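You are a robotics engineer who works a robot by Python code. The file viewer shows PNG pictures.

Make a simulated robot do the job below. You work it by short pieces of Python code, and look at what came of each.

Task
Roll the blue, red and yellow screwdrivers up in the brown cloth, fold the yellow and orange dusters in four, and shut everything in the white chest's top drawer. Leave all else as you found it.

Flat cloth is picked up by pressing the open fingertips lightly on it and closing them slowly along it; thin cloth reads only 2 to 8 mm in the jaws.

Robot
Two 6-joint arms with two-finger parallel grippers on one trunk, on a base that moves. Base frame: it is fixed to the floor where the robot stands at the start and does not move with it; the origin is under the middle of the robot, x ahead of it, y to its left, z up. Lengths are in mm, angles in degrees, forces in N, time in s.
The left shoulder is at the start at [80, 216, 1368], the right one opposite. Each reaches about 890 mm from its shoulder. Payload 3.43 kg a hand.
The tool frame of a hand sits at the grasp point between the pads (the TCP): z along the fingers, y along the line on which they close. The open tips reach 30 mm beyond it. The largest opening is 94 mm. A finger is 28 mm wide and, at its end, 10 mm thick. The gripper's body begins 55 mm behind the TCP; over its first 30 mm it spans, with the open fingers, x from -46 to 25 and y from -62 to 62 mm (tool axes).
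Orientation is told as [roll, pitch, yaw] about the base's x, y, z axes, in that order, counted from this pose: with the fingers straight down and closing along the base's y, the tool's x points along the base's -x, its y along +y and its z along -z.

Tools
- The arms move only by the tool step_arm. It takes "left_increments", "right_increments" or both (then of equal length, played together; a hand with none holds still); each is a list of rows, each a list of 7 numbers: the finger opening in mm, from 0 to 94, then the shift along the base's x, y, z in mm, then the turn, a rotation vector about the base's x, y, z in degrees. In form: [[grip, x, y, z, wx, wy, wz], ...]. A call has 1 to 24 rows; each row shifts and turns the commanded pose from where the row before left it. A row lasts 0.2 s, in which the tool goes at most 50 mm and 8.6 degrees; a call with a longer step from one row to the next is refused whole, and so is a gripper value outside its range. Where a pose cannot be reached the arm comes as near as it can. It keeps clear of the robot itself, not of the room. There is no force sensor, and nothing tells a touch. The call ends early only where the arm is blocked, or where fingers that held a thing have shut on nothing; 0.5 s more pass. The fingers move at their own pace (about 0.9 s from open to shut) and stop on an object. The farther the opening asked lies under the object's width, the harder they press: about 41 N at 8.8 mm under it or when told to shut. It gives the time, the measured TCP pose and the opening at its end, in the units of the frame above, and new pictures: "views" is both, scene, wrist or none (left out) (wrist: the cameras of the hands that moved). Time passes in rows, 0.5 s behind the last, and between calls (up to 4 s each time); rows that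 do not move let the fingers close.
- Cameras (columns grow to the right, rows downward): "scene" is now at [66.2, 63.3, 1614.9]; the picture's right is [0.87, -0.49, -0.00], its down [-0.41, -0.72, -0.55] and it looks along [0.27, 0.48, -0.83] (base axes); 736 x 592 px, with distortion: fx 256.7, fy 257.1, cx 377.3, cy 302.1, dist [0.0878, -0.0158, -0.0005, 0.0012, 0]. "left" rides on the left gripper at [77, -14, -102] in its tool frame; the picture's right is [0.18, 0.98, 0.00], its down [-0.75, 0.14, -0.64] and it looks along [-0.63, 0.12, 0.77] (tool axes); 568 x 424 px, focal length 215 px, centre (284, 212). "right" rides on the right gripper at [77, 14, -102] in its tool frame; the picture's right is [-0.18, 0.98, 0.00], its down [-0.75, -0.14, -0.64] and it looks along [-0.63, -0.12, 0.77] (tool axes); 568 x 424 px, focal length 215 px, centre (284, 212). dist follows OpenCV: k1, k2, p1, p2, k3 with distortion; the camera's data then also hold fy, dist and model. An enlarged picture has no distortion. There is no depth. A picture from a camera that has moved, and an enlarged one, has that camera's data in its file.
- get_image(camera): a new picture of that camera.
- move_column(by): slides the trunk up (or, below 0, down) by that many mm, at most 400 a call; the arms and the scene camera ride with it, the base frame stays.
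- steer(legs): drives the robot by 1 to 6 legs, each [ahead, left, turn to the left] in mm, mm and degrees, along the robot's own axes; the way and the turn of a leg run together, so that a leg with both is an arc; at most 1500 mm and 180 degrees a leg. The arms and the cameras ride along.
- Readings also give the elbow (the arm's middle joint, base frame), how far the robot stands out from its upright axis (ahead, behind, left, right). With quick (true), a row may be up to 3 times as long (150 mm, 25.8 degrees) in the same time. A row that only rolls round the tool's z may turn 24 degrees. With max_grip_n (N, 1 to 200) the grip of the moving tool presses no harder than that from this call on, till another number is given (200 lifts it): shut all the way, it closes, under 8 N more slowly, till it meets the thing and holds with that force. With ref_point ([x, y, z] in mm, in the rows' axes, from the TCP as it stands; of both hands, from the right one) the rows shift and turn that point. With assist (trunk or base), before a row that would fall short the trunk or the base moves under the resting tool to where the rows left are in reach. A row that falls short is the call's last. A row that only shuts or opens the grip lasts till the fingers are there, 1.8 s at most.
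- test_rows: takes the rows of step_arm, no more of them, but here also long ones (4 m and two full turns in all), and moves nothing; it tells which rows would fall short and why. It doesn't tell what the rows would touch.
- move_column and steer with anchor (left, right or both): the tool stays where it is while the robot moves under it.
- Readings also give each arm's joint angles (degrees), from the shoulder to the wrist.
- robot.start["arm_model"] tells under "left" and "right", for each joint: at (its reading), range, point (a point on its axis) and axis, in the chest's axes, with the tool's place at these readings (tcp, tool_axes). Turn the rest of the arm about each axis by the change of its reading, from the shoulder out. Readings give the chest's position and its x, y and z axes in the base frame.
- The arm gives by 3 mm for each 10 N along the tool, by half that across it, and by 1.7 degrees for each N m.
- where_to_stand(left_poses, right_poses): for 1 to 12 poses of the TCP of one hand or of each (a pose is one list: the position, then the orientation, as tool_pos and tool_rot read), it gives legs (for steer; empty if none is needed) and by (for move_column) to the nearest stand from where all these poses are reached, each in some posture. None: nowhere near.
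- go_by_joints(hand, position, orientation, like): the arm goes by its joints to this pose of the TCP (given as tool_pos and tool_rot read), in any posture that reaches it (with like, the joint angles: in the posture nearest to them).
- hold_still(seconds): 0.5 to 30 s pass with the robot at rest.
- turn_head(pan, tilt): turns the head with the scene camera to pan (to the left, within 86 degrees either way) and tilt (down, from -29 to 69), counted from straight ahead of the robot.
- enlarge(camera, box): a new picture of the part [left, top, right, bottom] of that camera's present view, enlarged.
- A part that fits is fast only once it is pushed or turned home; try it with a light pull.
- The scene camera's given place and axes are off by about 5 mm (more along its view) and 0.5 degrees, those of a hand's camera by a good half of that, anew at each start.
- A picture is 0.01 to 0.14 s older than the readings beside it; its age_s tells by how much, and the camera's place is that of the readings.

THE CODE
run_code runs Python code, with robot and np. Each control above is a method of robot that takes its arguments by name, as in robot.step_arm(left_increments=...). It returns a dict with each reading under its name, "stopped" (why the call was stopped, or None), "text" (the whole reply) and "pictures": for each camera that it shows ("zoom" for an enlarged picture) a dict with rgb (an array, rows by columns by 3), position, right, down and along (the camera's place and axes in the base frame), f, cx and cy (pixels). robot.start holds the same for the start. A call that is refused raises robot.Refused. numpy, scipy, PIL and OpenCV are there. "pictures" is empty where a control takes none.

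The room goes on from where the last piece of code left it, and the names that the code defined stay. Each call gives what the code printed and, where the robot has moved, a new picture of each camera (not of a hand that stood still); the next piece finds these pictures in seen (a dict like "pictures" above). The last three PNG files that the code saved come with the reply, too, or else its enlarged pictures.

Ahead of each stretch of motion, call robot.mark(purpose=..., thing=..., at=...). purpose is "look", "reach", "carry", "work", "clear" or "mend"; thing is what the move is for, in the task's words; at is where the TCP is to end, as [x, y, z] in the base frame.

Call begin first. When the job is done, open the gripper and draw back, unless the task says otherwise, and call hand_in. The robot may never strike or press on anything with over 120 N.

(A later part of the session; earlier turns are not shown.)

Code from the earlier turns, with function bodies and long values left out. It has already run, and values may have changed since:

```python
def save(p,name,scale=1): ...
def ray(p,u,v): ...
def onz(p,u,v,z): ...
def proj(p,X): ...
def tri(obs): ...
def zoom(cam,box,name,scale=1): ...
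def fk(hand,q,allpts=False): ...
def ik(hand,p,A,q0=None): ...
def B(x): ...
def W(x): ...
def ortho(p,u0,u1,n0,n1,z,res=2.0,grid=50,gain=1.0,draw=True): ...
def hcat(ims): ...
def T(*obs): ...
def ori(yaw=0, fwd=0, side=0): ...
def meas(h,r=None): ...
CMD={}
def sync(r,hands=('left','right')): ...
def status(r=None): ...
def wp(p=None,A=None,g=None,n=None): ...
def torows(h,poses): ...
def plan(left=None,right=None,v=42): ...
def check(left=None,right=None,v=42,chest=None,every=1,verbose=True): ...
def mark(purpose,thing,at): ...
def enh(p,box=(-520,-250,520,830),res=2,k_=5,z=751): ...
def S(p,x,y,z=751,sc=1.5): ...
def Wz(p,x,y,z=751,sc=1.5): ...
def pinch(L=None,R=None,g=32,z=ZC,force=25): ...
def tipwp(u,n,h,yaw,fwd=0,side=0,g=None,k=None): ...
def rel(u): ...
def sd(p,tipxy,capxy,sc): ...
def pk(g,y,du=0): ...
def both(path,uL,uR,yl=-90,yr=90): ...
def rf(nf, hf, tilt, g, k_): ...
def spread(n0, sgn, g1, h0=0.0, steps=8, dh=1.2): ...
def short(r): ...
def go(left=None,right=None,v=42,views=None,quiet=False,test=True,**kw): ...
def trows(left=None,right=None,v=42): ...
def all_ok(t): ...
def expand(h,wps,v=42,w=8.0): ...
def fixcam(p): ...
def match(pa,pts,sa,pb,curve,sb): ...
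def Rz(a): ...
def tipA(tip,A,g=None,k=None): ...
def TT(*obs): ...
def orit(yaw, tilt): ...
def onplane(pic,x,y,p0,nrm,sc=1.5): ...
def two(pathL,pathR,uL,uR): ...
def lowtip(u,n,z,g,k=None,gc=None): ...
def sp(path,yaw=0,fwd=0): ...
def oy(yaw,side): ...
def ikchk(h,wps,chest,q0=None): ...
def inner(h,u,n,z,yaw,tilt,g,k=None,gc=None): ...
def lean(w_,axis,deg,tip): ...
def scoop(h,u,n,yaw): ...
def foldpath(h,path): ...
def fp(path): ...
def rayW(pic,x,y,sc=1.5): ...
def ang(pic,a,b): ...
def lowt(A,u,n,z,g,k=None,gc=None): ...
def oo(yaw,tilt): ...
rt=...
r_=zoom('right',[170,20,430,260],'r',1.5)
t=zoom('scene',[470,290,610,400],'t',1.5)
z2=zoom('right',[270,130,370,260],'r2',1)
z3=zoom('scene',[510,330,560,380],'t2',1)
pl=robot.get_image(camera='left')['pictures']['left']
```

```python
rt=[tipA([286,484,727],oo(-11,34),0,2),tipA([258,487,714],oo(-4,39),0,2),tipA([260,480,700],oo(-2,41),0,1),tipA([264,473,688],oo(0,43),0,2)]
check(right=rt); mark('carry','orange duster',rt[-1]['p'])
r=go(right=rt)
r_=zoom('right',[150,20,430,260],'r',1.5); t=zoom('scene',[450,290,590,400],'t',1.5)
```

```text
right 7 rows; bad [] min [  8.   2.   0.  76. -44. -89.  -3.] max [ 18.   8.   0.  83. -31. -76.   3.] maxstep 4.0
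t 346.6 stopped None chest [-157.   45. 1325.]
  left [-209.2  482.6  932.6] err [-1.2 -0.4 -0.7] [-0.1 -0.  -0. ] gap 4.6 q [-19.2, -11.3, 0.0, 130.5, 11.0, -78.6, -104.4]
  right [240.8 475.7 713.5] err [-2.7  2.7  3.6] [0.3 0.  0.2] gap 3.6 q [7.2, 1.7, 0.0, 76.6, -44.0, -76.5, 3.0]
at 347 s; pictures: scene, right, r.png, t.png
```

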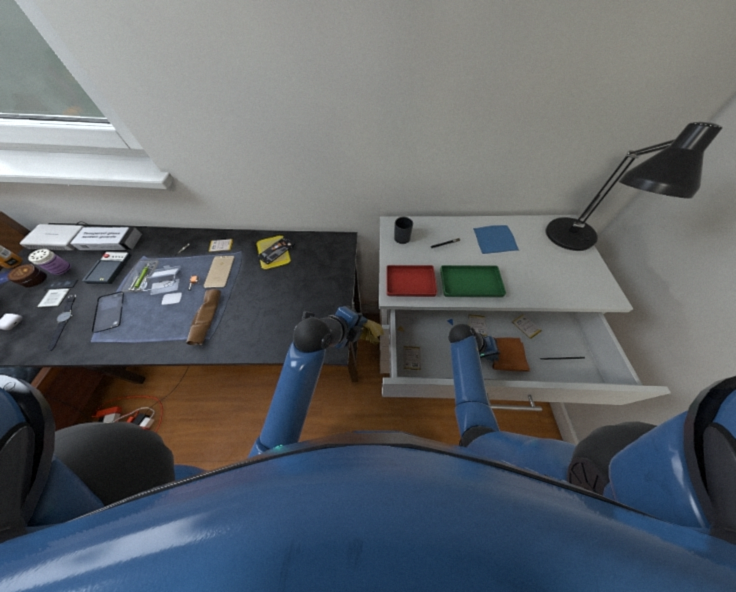

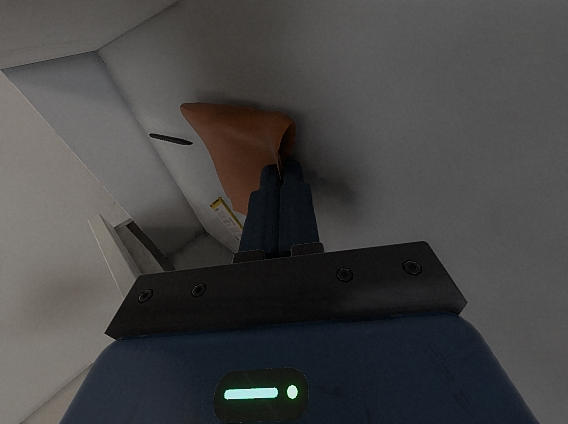

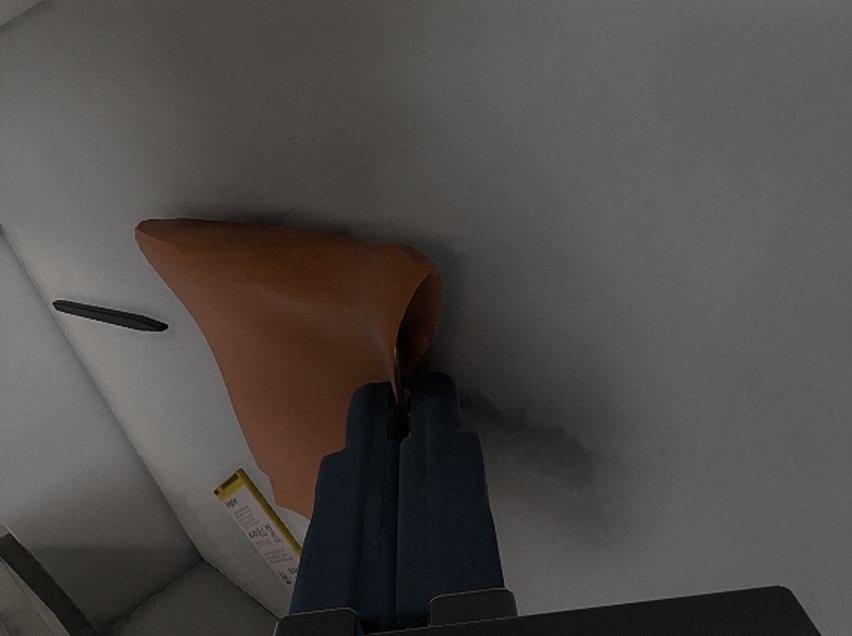

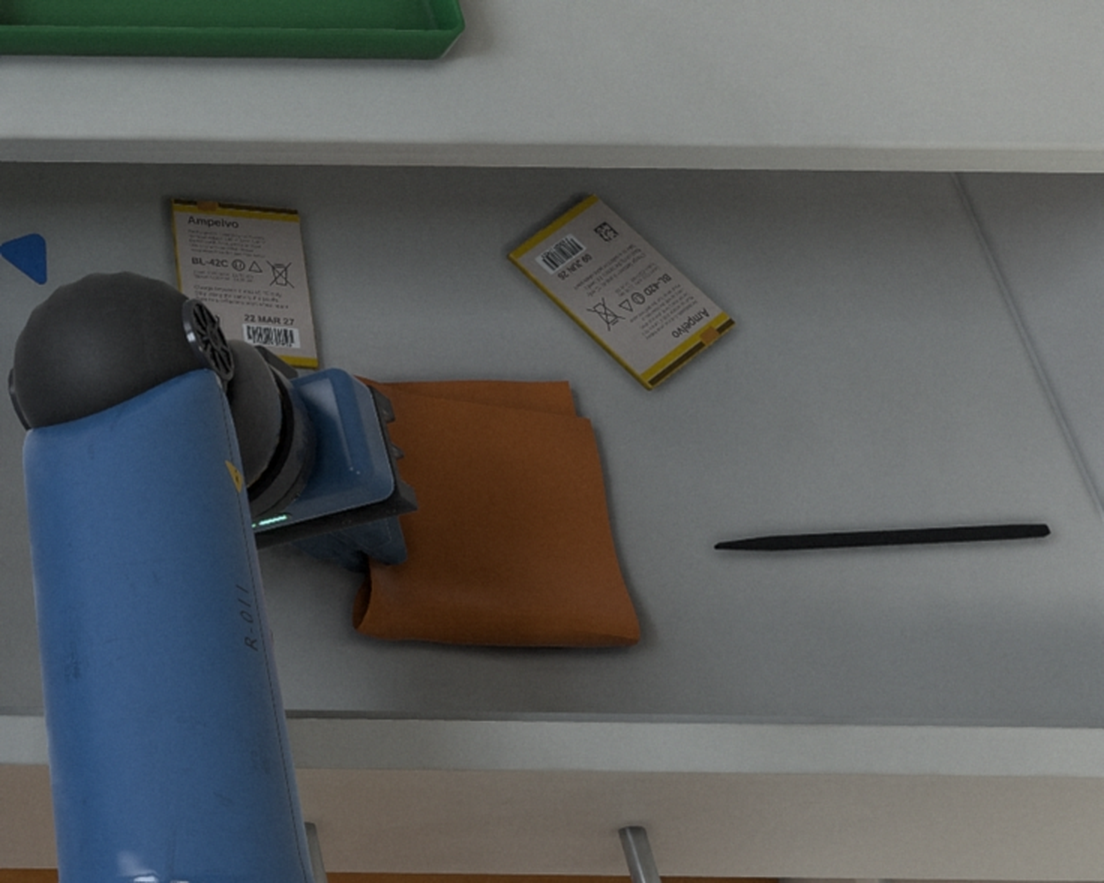

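```python
FZ=684
rt=[tipA([263,474,694],oo(0,43),16,1),tipA([266,474,698],oo(0,43),16,1),tipA([259,474,699],oo(0,43),16,1),tipA([232,474,700],oo(0,41),16,2),tipA([222,476,745],oo(0,34),16,1),tipA([260,478,870],oo(0,18),25,3),tipA([400,450,890],Rz(-25)@ori(0,15,10),32,4)]
check(right=rt); mark('clear','orange duster',rt[-1]['p'])
r=go(right=rt)
t=zoom('scene',[450,290,590,400],'t',1.5); r_=zoom('right',[150,20,560,330],'r',1.5)
```

```text
right 13 rows; bad [] min [   3.   -1.    0.   77.  -44. -112.  -28.] max [ 44.  12.   0. 113.  -5. -77.   3.] maxstep 13.0
t 350.0 stopped None chest [-156.   45. 1324.]
  left [-208.2  482.8  932.7] err [-0.2 -0.2 -0.6] [-0.1  0.1 -0. ] gap 4.6 q [-19.2, -11.3, 0.0, 130.6, 11.0, -78.7, -104.4]
  right [391.1 445.4 917.5] err [-0.9  0.1 -1. ] [-0.2  0.1 -0.2] gap 31.5 q [44.2, 11.8, 0.0, 109.9, -4.9, -104.5, -19.5]
at 350 s; pictures: scene, right, t.png, r.png
```

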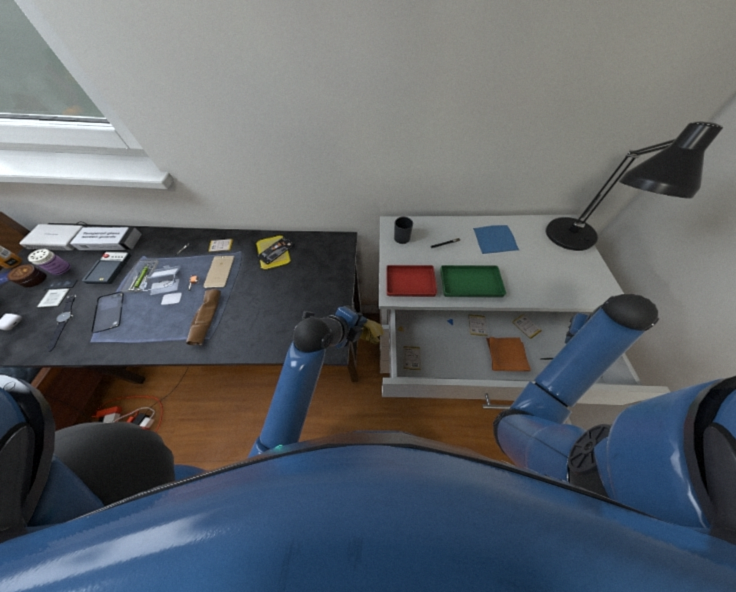

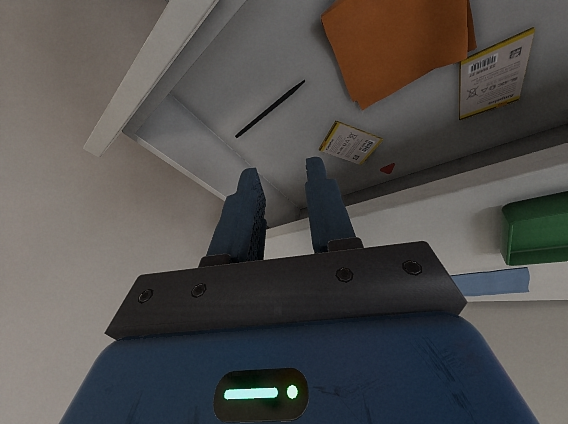

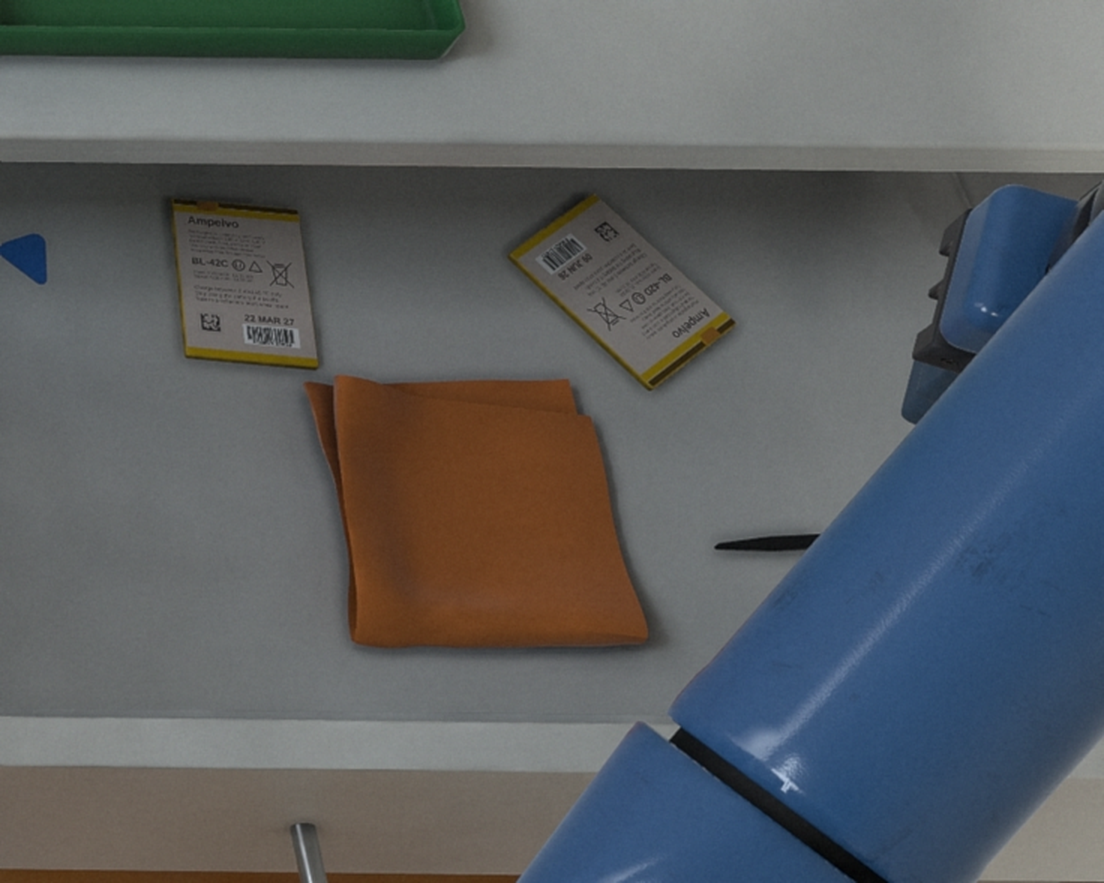

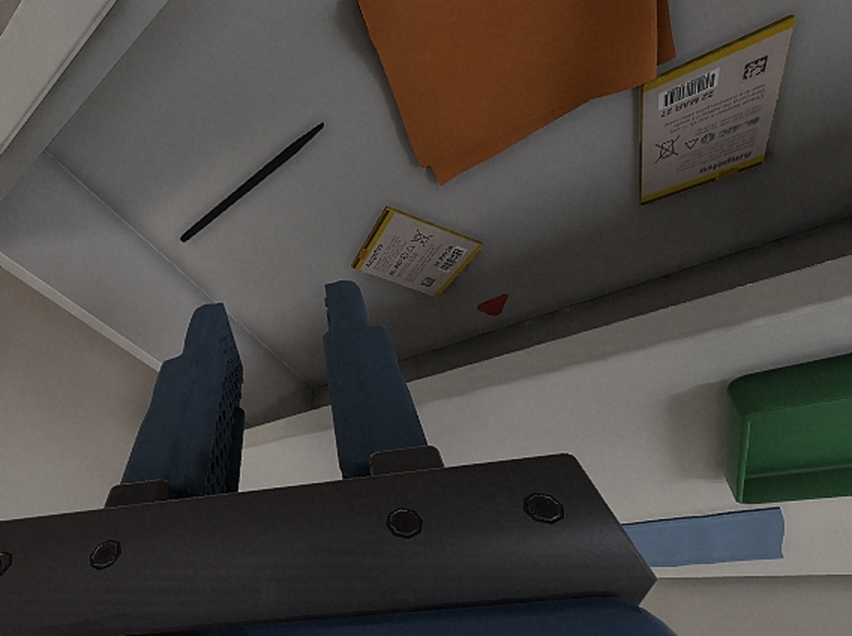

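```python
def yo(yaw,tilt): return Rz(yaw-90)@ori(-90,tilt,0)
lf=[tipA([-100,462,935],yo(42,36),0,3),tipA([110,452,900],yo(28,22),0,5),tipA([218,446,812],yo(25,10),0,4)]
lf2=[tipA([200,449,790],yo(25,14),0,1),tipA([180,455,775],yo(23,20),0,2),tipA([155,461,752],yo(17,28),0,2),tipA([130,458,733],yo(10,34),0,2),tipA([112,456,722],yo(4,39),0,2),tipA([118,468,697],yo(0,43),0,3),tipA([85,468,703],yo(0,40),16,2)]
check(lf+lf2); t_=trows(lf+lf2)
```

```text
left 26 rows; bad [(11, 6), (12, 5), (13, 14), (14, 23), (15, 33), (16, 40), (17, 45), (18, 48), (19, 49), (20, 48), (21, 40)] min [ -61.   -9.    0.    2.    1.  -95. -172.] max [-25.  62.   0. 131.  52. -36. -94.] maxstep 48.0
26 left hand would fall short: row 10, 11, 12 (row 10: the arm would meet the robot's body; short by 33.0 mm and 3.0 degrees; another posture of the arm reaches the last pose; with assist the robot looks for a place from which the rows are in reach)
at 350 s; pictures: scene
```

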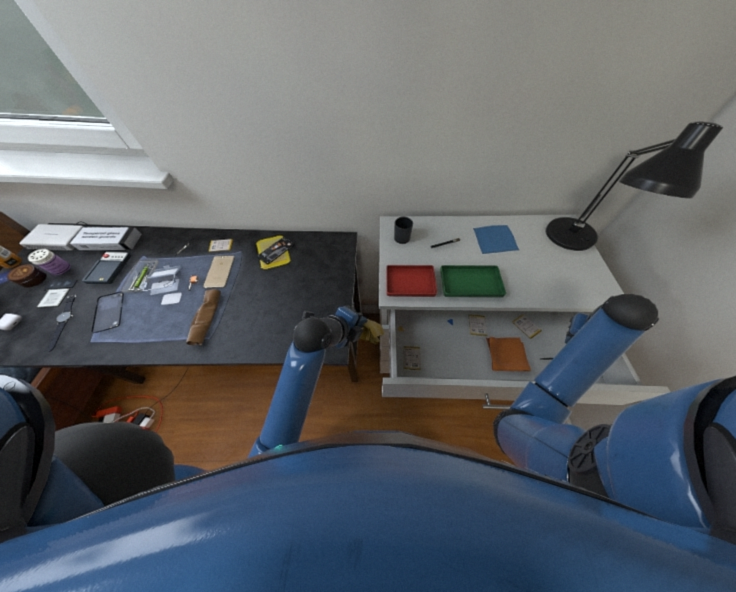

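```python
def tl(h,wps):
    ps=[(w_['p'],w_['A'],CMD[h][2] if w_['g'] is None else w_['g']) for w_ in wps]
    print(robot.test_rows(**{h+'_increments':torows(h,ps)})['text'][:400])
tl('left',[tipwp(-100,480,150,-60,20,10,0),tipwp(45,480,110,0,10,5,0),tipwp(45,480,-62,0,8,5,0)])
tl('left',[tipwp(-400,520,150,-60,20,0,0),tipwp(-763,585,100,-6,12,0,0),tipwp(-763,585,3,-6,10,0,0)])
tl('left',[tipA([-100,462,935],yo(42,36),0),tipA([110,465,900],yo(15,36),0),tipA([205,460,805],yo(10,32),0),tipA([155,461,752],yo(8,36),0),tipA([118,468,697],yo(0,43),0)])
for ch in ([-30,45,1324],[-30,65,1324]):
    ikchk('left',lf[1:]+lf2,ch)
```

```text
every row is in reach
every row is in reach
every row is in reach
left [100. 447. 928.] e 0.0 [ -44.   12.    0.  111.    7. -102. -105.]
left [213. 444. 842.] e 0.0 [ -55.   29.    0.   72.    2.  -90. -100.]
left [193. 446. 819.] e 0.0 [ -53.   23.    0.   76.    3.  -85. -102.]
left [171. 451. 803.] e 0.0 [ -50.   17.    0.   81.    6.  -79. -108.]
left [142. 457. 778.] e 0.0 [ -44.   11.    0.   83.   14.  -69. -121.]
left [113. 455. 758.] e 0.0 [ -39.    7.    0.   82.   24.  -65. -137.]
left [ 93. 455. 745.] e 0.0 [ -33.    5.    0.   80.   34.  -64. -152.]
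left [ 98. 468. 719.] e 0.0 [ -31.   10.    0.   68.   43.  -60. -166.]
left [ 66. 468. 726.] e 0.0 [ -28.    7.    0.   74.   39.  -66. -164.]
left [100. 447. 928.] e 0.0 [ -46.   10.    0.  113.    6. -102. -103.]
left [213. 444. 842.] e 0.0 [-56.  26.   0.  75.   2. -92. -99.]
left [193. 446. 819.] e 0.0 [ -55.   21.    0.   79.    3.  -86. -100.]
left [171. 451. 803.] e 0.0 [ -52.   15.    0.   84.    5.  -80. -106.]
left [142. 457. 778.] e 0.0 [ -46.    9.    0.   86.   13.  -70. -119.]
left [113. 455. 758.] e 0.0 [ -40.    4.    0.   86.   23.  -64. -135.]
left [ 93. 455. 745.] e 0.0 [ -35.    3.    0.   83.   33.  -63. -150.]
left [ 98. 468. 719.] e 0.0 [ -32.    7.    0.   72.   42.  -60. -164.]
left [ 66. 468. 726.] e 0.0 [ -29.    4.    0.   78.   38.  -65. -162.]
at 350 s; pictures: scene
```

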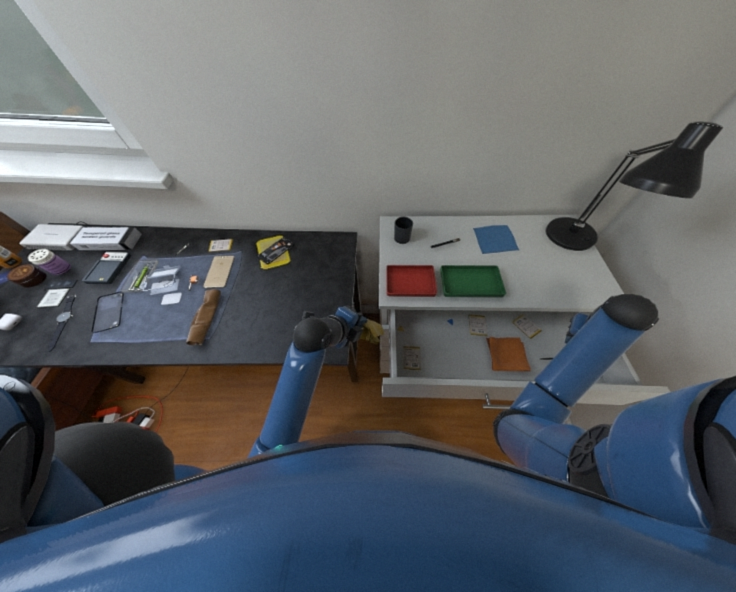

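```python
lf=[tipA([-100,462,940],yo(42,38),0,3),tipA([105,458,905],yo(20,33),0,5),tipA([205,452,818],yo(13,30),0,4)]
t_=trows(lf)
if 'every row' in t_['text']:
    mark('carry','yellow duster',[98,468,719])
    r=go(lf)
    l=zoom('left',[150,20,420,260],'l',1.5); t=zoom('scene',[400,290,540,400],'t',1.5); r_=zoom('right',[400,0,568,200],'r',1.5)
```

```text
12 left hand would fall short: row 12 (row 12: the arm would meet the robot's body; short by 4.0 mm and 0.0 degrees; no clear posture reaches the last pose from here; it does with the base -71.0 mm ahead and -71.0 to the left; it does with the tool turned by [-5.0, -14.0, 0.0] degrees about the base axes; with assist the robot looks for a place from which the rows are in reach)
at 350 s; pictures: scene
```

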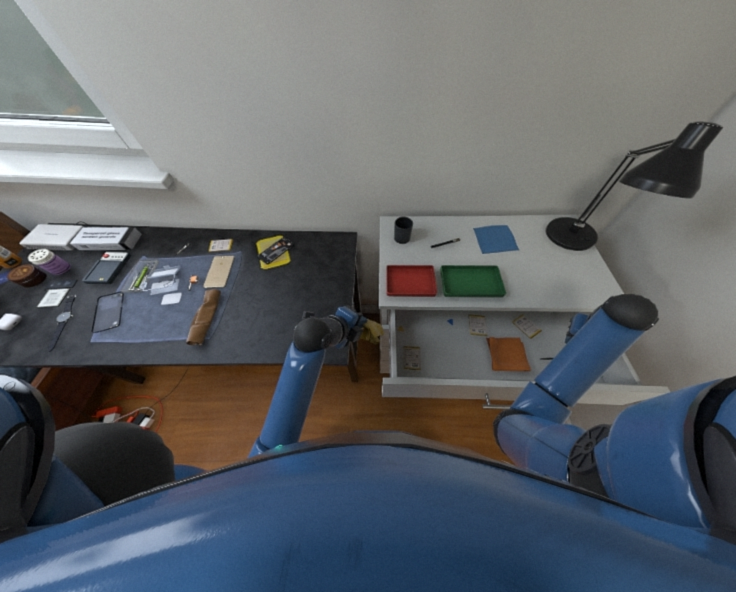

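```python
lf=[tipA([-100,462,940],yo(42,38),0,3),tipA([105,460,905],yo(18,33),0,5),tipA([200,458,815],yo(11,31),0,4)]
t_=trows(lf)
if 'every row' in t_['text']:
    mark('carry','yellow duster',[98,468,719])
    r=go(lf)
    l=zoom('left',[150,20,420,260],'l',1.5); t=zoom('scene',[400,290,540,400],'t',1.5); r_=zoom('right',[400,0,568,200],'r',1.5)
```

```text
12 every row is in reach
t 353.5 stopped None chest [-156.   45. 1324.]
  left [183.6 455.3 839.8] err [-1.2  0.3 -0.9] [-0.1  0.1  0.2] gap 4.6 q [-55.7, 33.4, 0.0, 58.5, 13.2, -63.8, -116.2]
  right [391.1 445.5 917.4] err [-1.   0.2 -1.1] [-0.2 -0.  -0.1] gap 31.5 q [44.1, 11.8, 0.0, 109.9, -5.0, -104.4, -19.5]
at 354 s; pictures: scene, left, l.png, t.png, r.png
```

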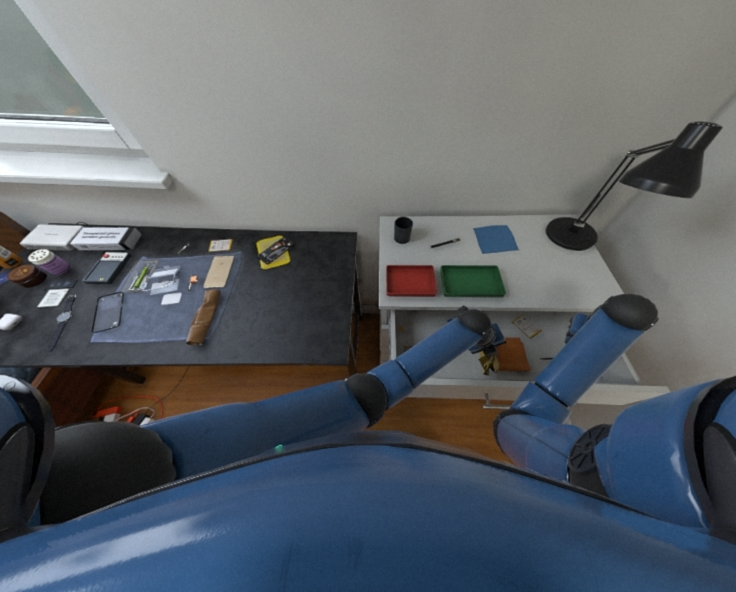

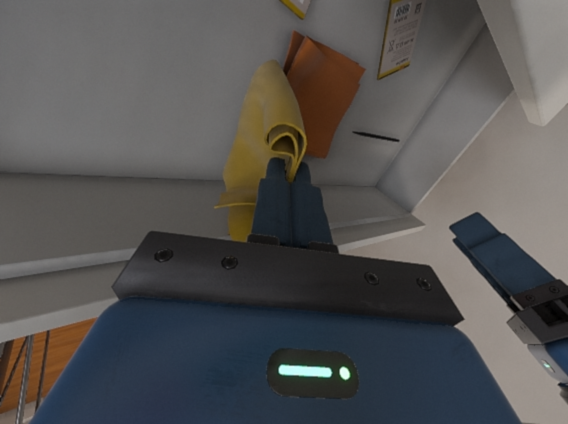

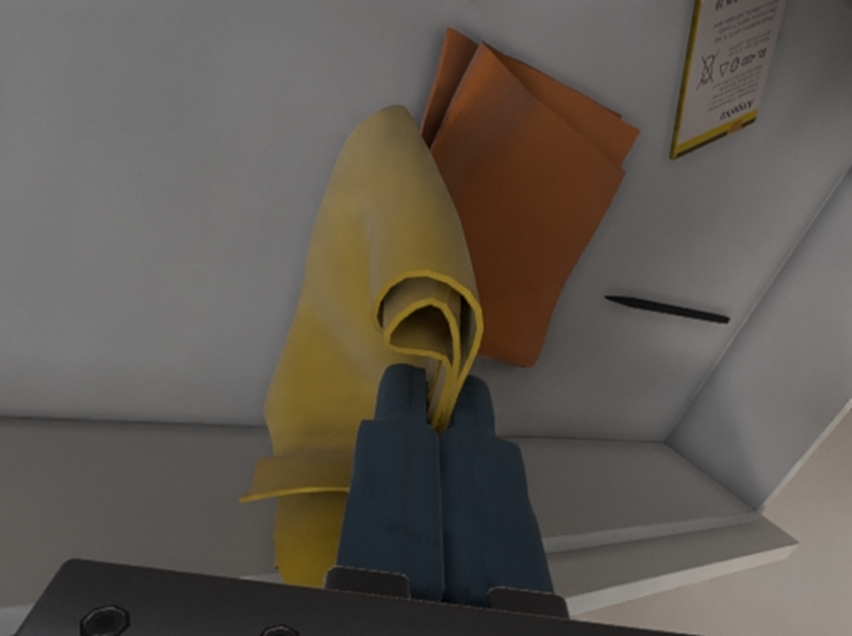

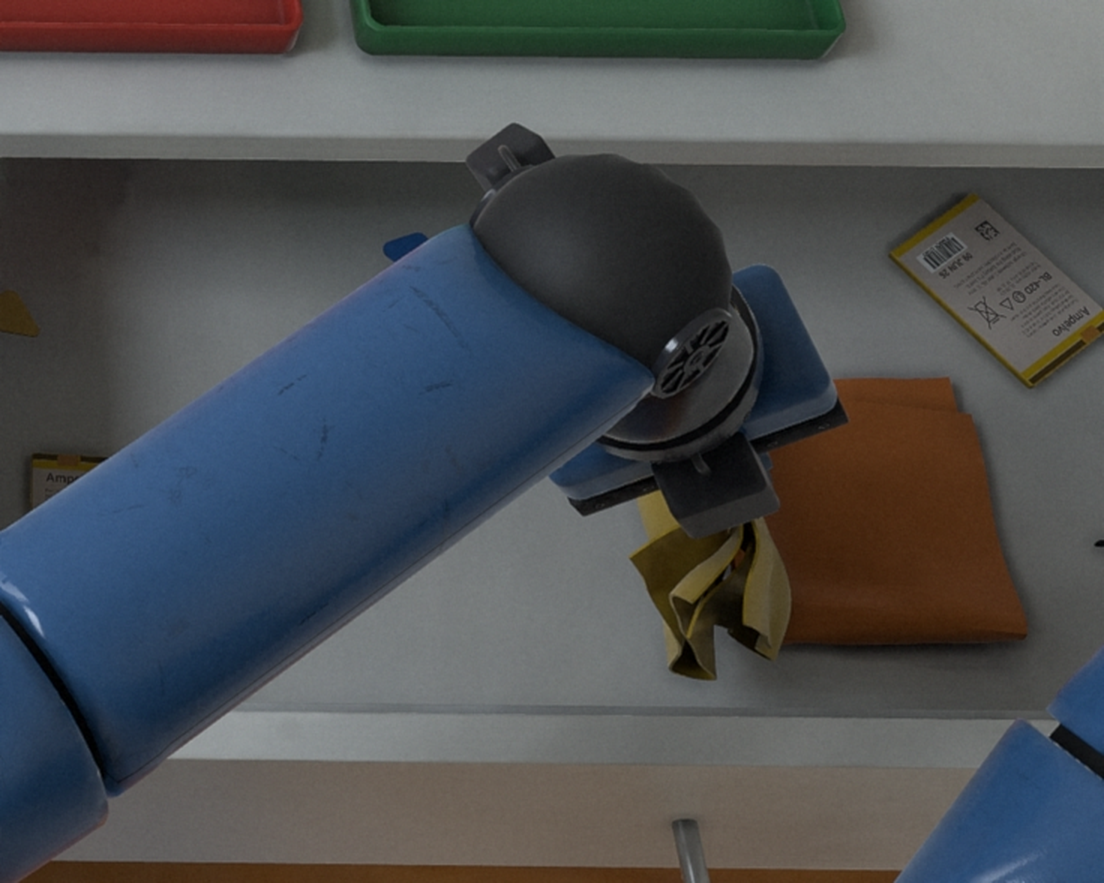

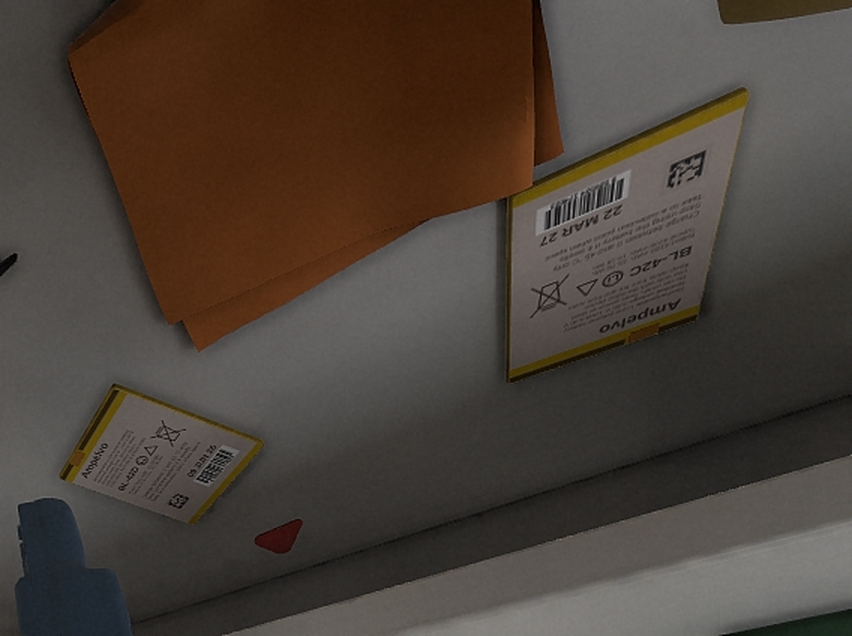

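```python
print('A',TT((t,630,557),(l,240,500)))
lf=[tipA([188,459,793],yo(11,31),0,1),tipA([168,461,772],yo(10,32),0,2),tipA([140,461,748],yo(7,35),0,2),tipA([112,456,730],yo(4,37),0,2),tipA([111,462,713],yo(2,39),0,1),tipA([117,471,698],yo(0,41),0,2)]
check(lf); mark('carry','yellow duster',lf[-1]['p'])
r=go(lf)
l=zoom('left',[150,20,420,260],'l',1.5); t=zoom('scene',[400,290,540,400],'t',1.5)
```

```text
A (array([155.4, 423.4, 800.9]), [3.8, 3.8])
left 10 rows; bad [] min [ -55.   20.    0.   44.   14.  -61. -158.] max [ -44.   32.    0.   62.   40.  -47. -118.] maxstep 8.0
t 356.7 stopped None chest [-156.   45. 1324.]
  left [ 96.4 471.6 720.2] err [-1.   0.6 -0.4] [-0.1  0.3 -0.1] gap 4.8 q [-44.1, 26.8, 0.0, 43.5, 40.1, -47.2, -158.1]
  right [390.9 445.5 917.5] err [-1.1  0.2 -1. ] [-0.1 -0.  -0.1] gap 31.5 q [44.1, 11.8, 0.0, 110.0, -5.0, -104.4, -19.5]
at 357 s; pictures: scene, left, l.png, t.png
```

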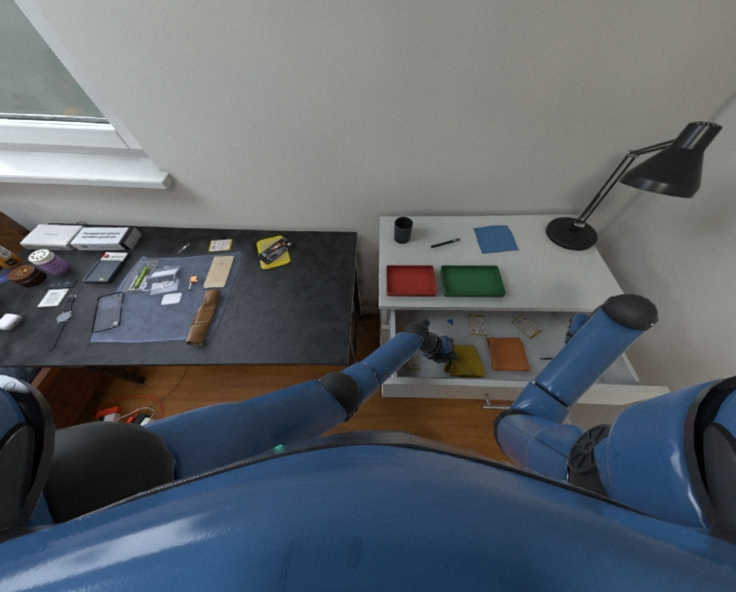

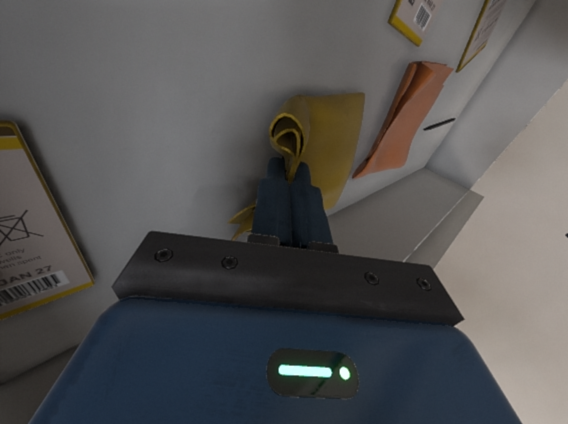

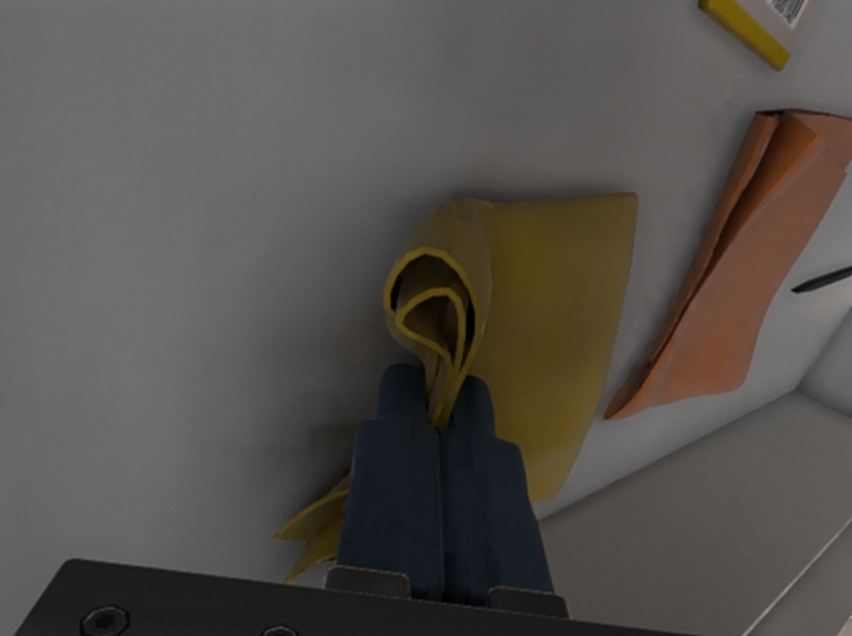

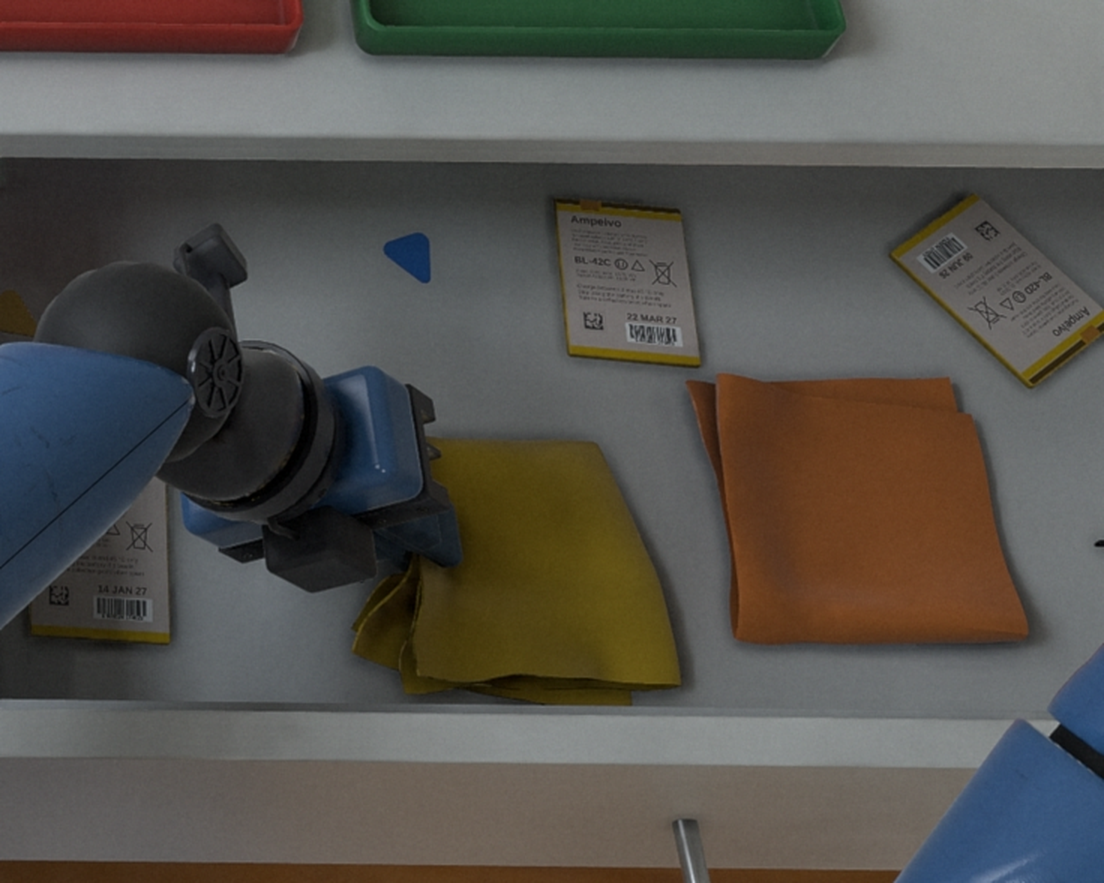

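```python
lf=[tipA([117,471,697],yo(0,41),20,1),tipA([121,471,701],yo(0,41),20,1),tipA([113,471,701],yo(0,41),20,1),tipA([80,473,702],yo(0,38),20,2),tipA([66,473,745],yo(3,32),20,1),tipA([20,470,870],yo(25,22),30,3),tipwp(-200,490,150,-110,12,8,45,6)]
lf2=[tipwp(-520,540,130,-50,10,0,60,8),tipwp(-765,578,75,-6,8,0,64,6)]
check(lf+lf2); mark('clear','yellow duster',lf[-1]['p'])
r=go(lf)
t=zoom('scene',[400,290,540,400],'t',1.5)
```

```text
left 29 rows; bad [] min [ -46.    3.    0.   43.    3. -113. -158.] max [ 43.  39.   0. 123.  40. -47. -49.] maxstep 15.0
t 361.1 stopped None chest [-156.   45. 1324.]
  left [-206.3  483.3  928.8] err [-2.1 -0.6 -0.3] [-0.2  0.1 -0.2] gap 45.6 q [-23.6, 5.2, 0.0, 121.6, 2.9, -112.9, -86.1]
  right [390.9 445.5 917.5] err [-1.1  0.2 -1. ] [-0.2 -0.  -0.1] gap 31.5 q [44.1, 11.8, 0.0, 109.9, -5.0, -104.4, -19.5]
at 361 s; pictures: scene, left, t.png
```

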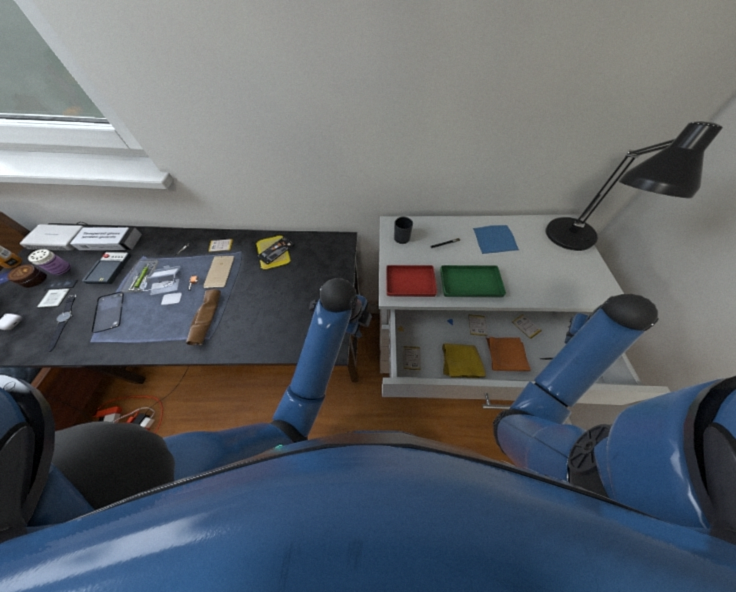

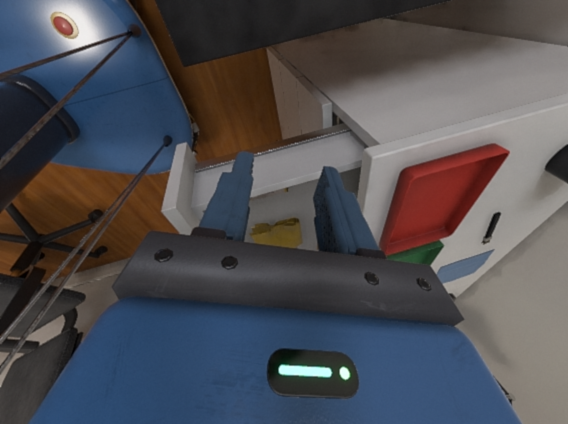

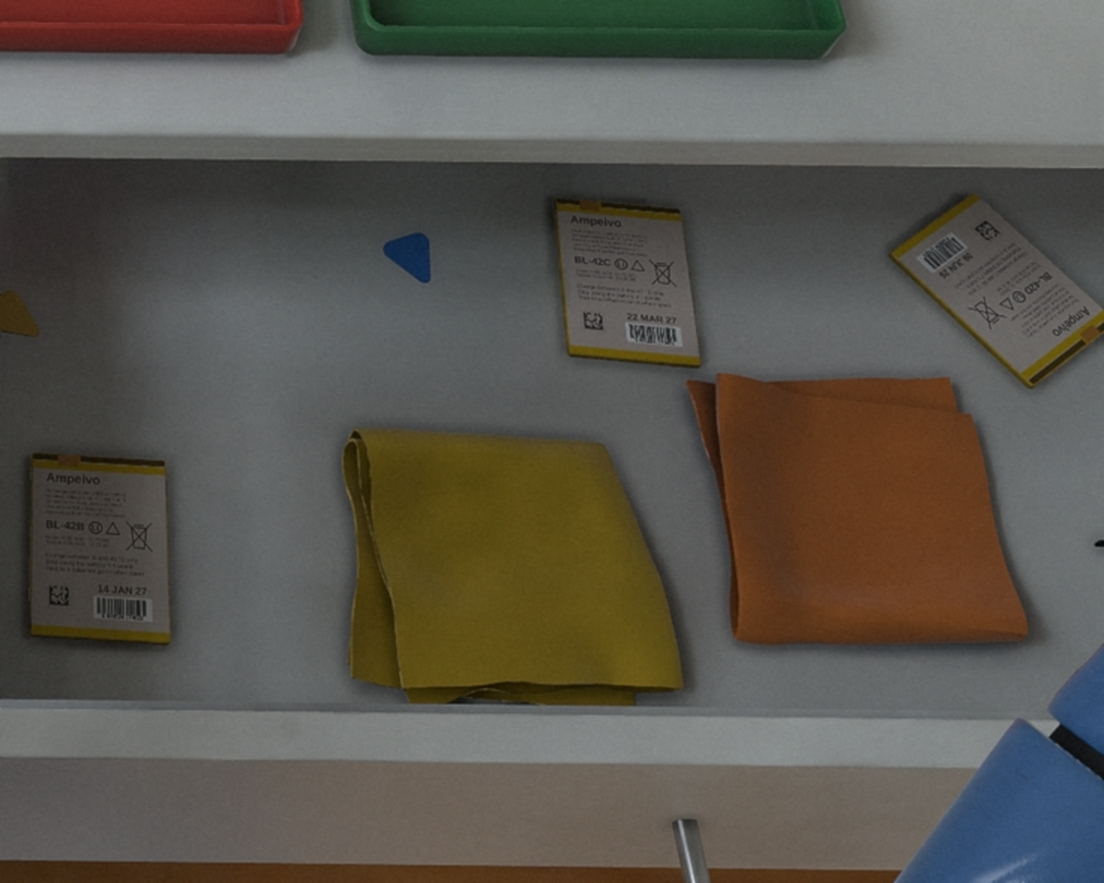

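```python
mark('reach','brown cloth roll',lf2[-1]['p'])
r=go(lf2)
l=zoom('left',[130,0,430,260],'l',1.5); t=zoom('scene',[165,275,255,360],'t',1.5)
```

```text
t 364.6 stopped None chest [-156.   45. 1324.]
  left [-766.8  572.4  855.1] err [-1.8 -1.5  0.4] [-0.2 -0.1  0. ] gap 64.6 q [43.1, 39.2, 0.0, 55.9, 5.5, -89.4, -49.0]
  right [391.4 445.3 917.3] err [-0.7  0.  -1.2] [-0.2 -0.  -0.1] gap 31.5 q [44.1, 11.8, 0.0, 109.9, -5.0, -104.4, -19.5]
at 365 s; pictures: scene, left, l.png, t.png
```

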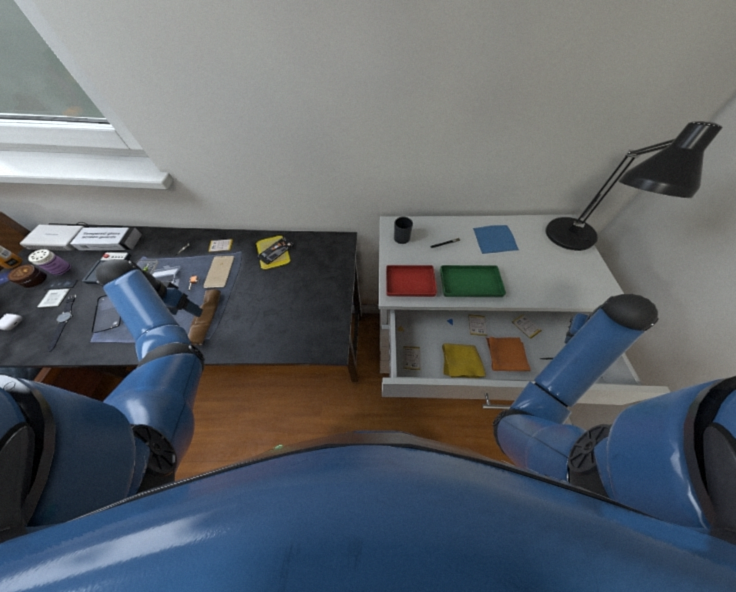

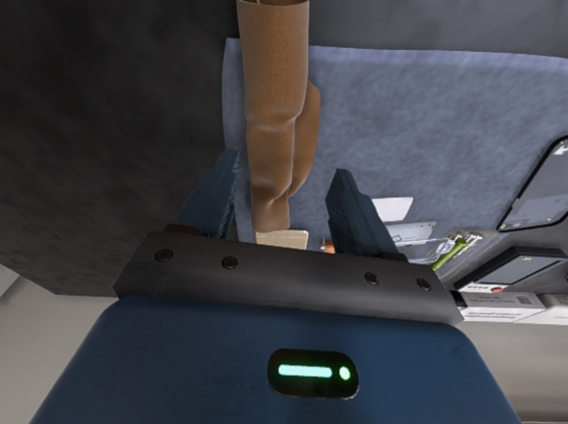

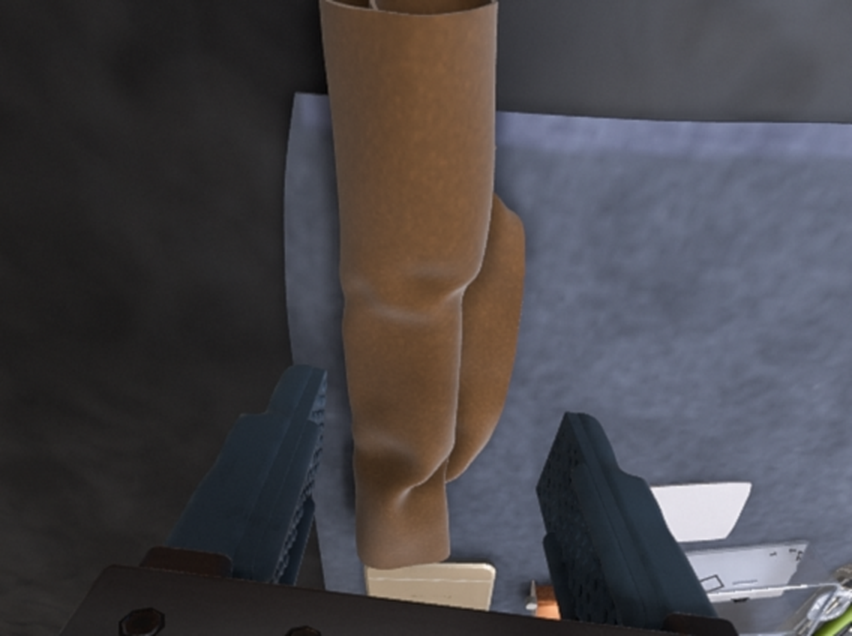

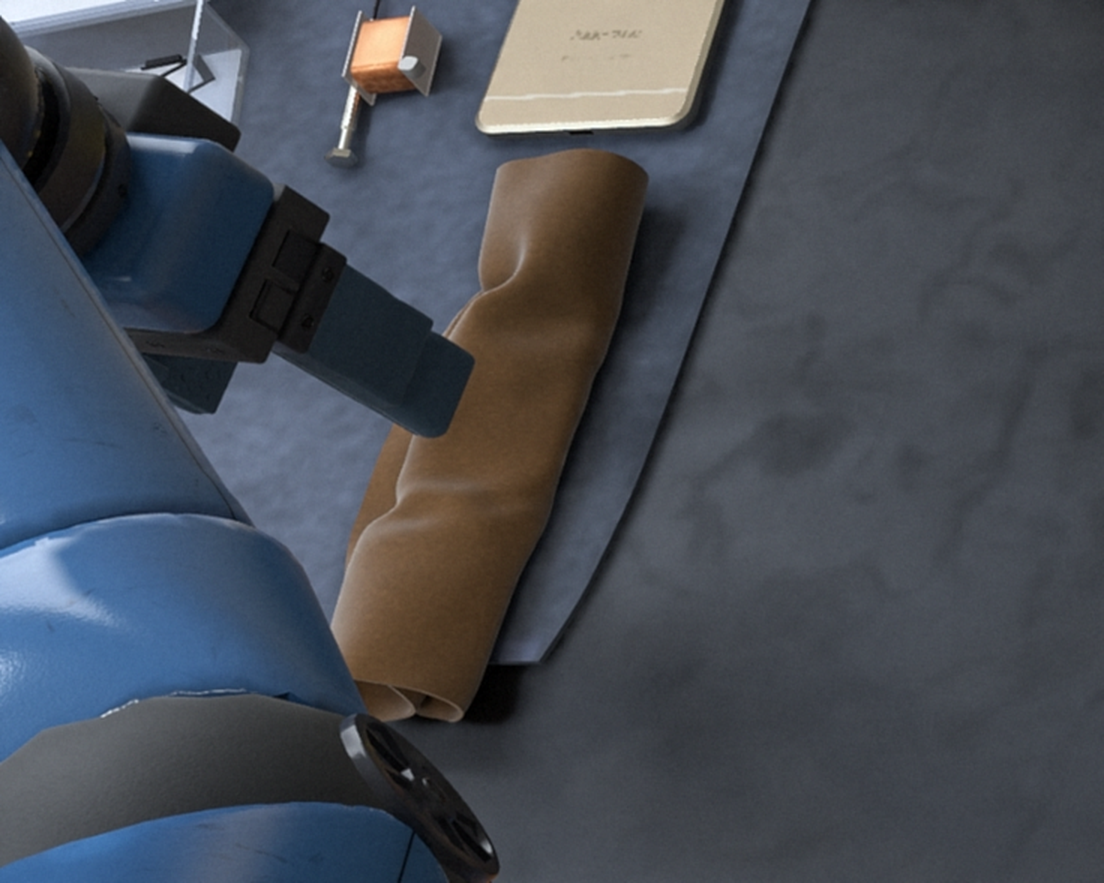

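```python
for nm,pts,z in [('right side',[(322,10),(336,200),(344,320),(354,450),(358,555)],763),('left side',[(497,10),(490,220),(462,310),(455,430),(449,555)],763),('tail',[(497,197),(524,235),(515,350),(490,440)],754),('dents',[(400,290),(410,470)],772),('mat edge',[(296,94),(285,220),(293,360)],752)]:
    print(nm,[Wz(l,x,y,z)[:2].round(0) for x,y in pts])
print(TT((t,400,497),(l,462,292)),TT((t,500,285),(l,425,484)))
im=ortho(l,-840,-700,460,720,762,res=3,grid=20,gain=1.1); im.save('oo.png')
```

```text
right side [array([-731.,  495.]), array([-732.,  538.]), array([-733.,  577.]), array([-734.,  639.]), array([-734.,  716.])]
left side [array([-775.,  492.]), array([-780.,  539.]), array([-775.,  569.]), array([-778.,  623.]), array([-785.,  711.])]
tail [array([-783.,  535.]), array([-794.,  546.]), array([-799.,  588.]), array([-796.,  635.])]
dents [array([-753.,  560.]), array([-760.,  640.])]
mat edge [array([-720.,  514.]), array([-713.,  549.]), array([-709.,  602.])]
(array([-773.7,  560.3,  770.2]), [0.5, 0.5]) (array([-766.4,  641.6,  776.5]), [1.9, 1.9])
at 365 s; pictures: oo.png
```

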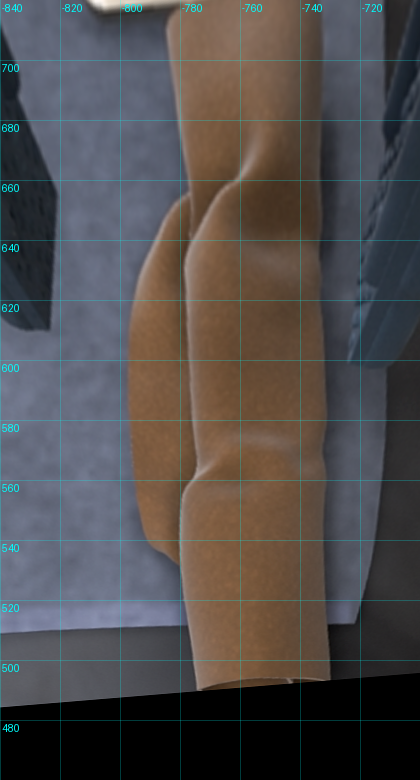

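```python
lf=[tipwp(-755,589,35,0,6,0,58,2),tipwp(-755,590,8.5,0,6,0,58,2),wp(g=30,n=2),wp(g=0,n=2),wp(n=3)]
check(lf); mark('reach','brown cloth roll',lf[1]['p'])
r=go(lf,max_grip_n=12)
l=zoom('left',[160,0,420,260],'l',1.5); t=zoom('scene',[165,275,255,360],'t',1.5)
```

```text
left 11 rows; bad [] min [ 41.  40.   0.  33.   4. -85. -45.] max [ 42.  45.   0.  50.   5. -74. -42.] maxstep 7.0
t 370.3 stopped None chest [-156.   45. 1324.]
  left [-756.4  586.3  789.6] err [-1.4 -0.6  1.3] [-0.1  0.  -0.1] gap 15.6 q [40.9, 44.7, 0.0, 33.8, 4.0, -74.1, -42.2]
  right [391.2 445.3 917.4] err [-0.9  0.  -1.1] [-0.2 -0.  -0.1] gap 31.5 q [44.1, 11.8, 0.0, 109.9, -5.0, -104.4, -19.5]
at 370 s; pictures: scene, left, l.png, t.png
```

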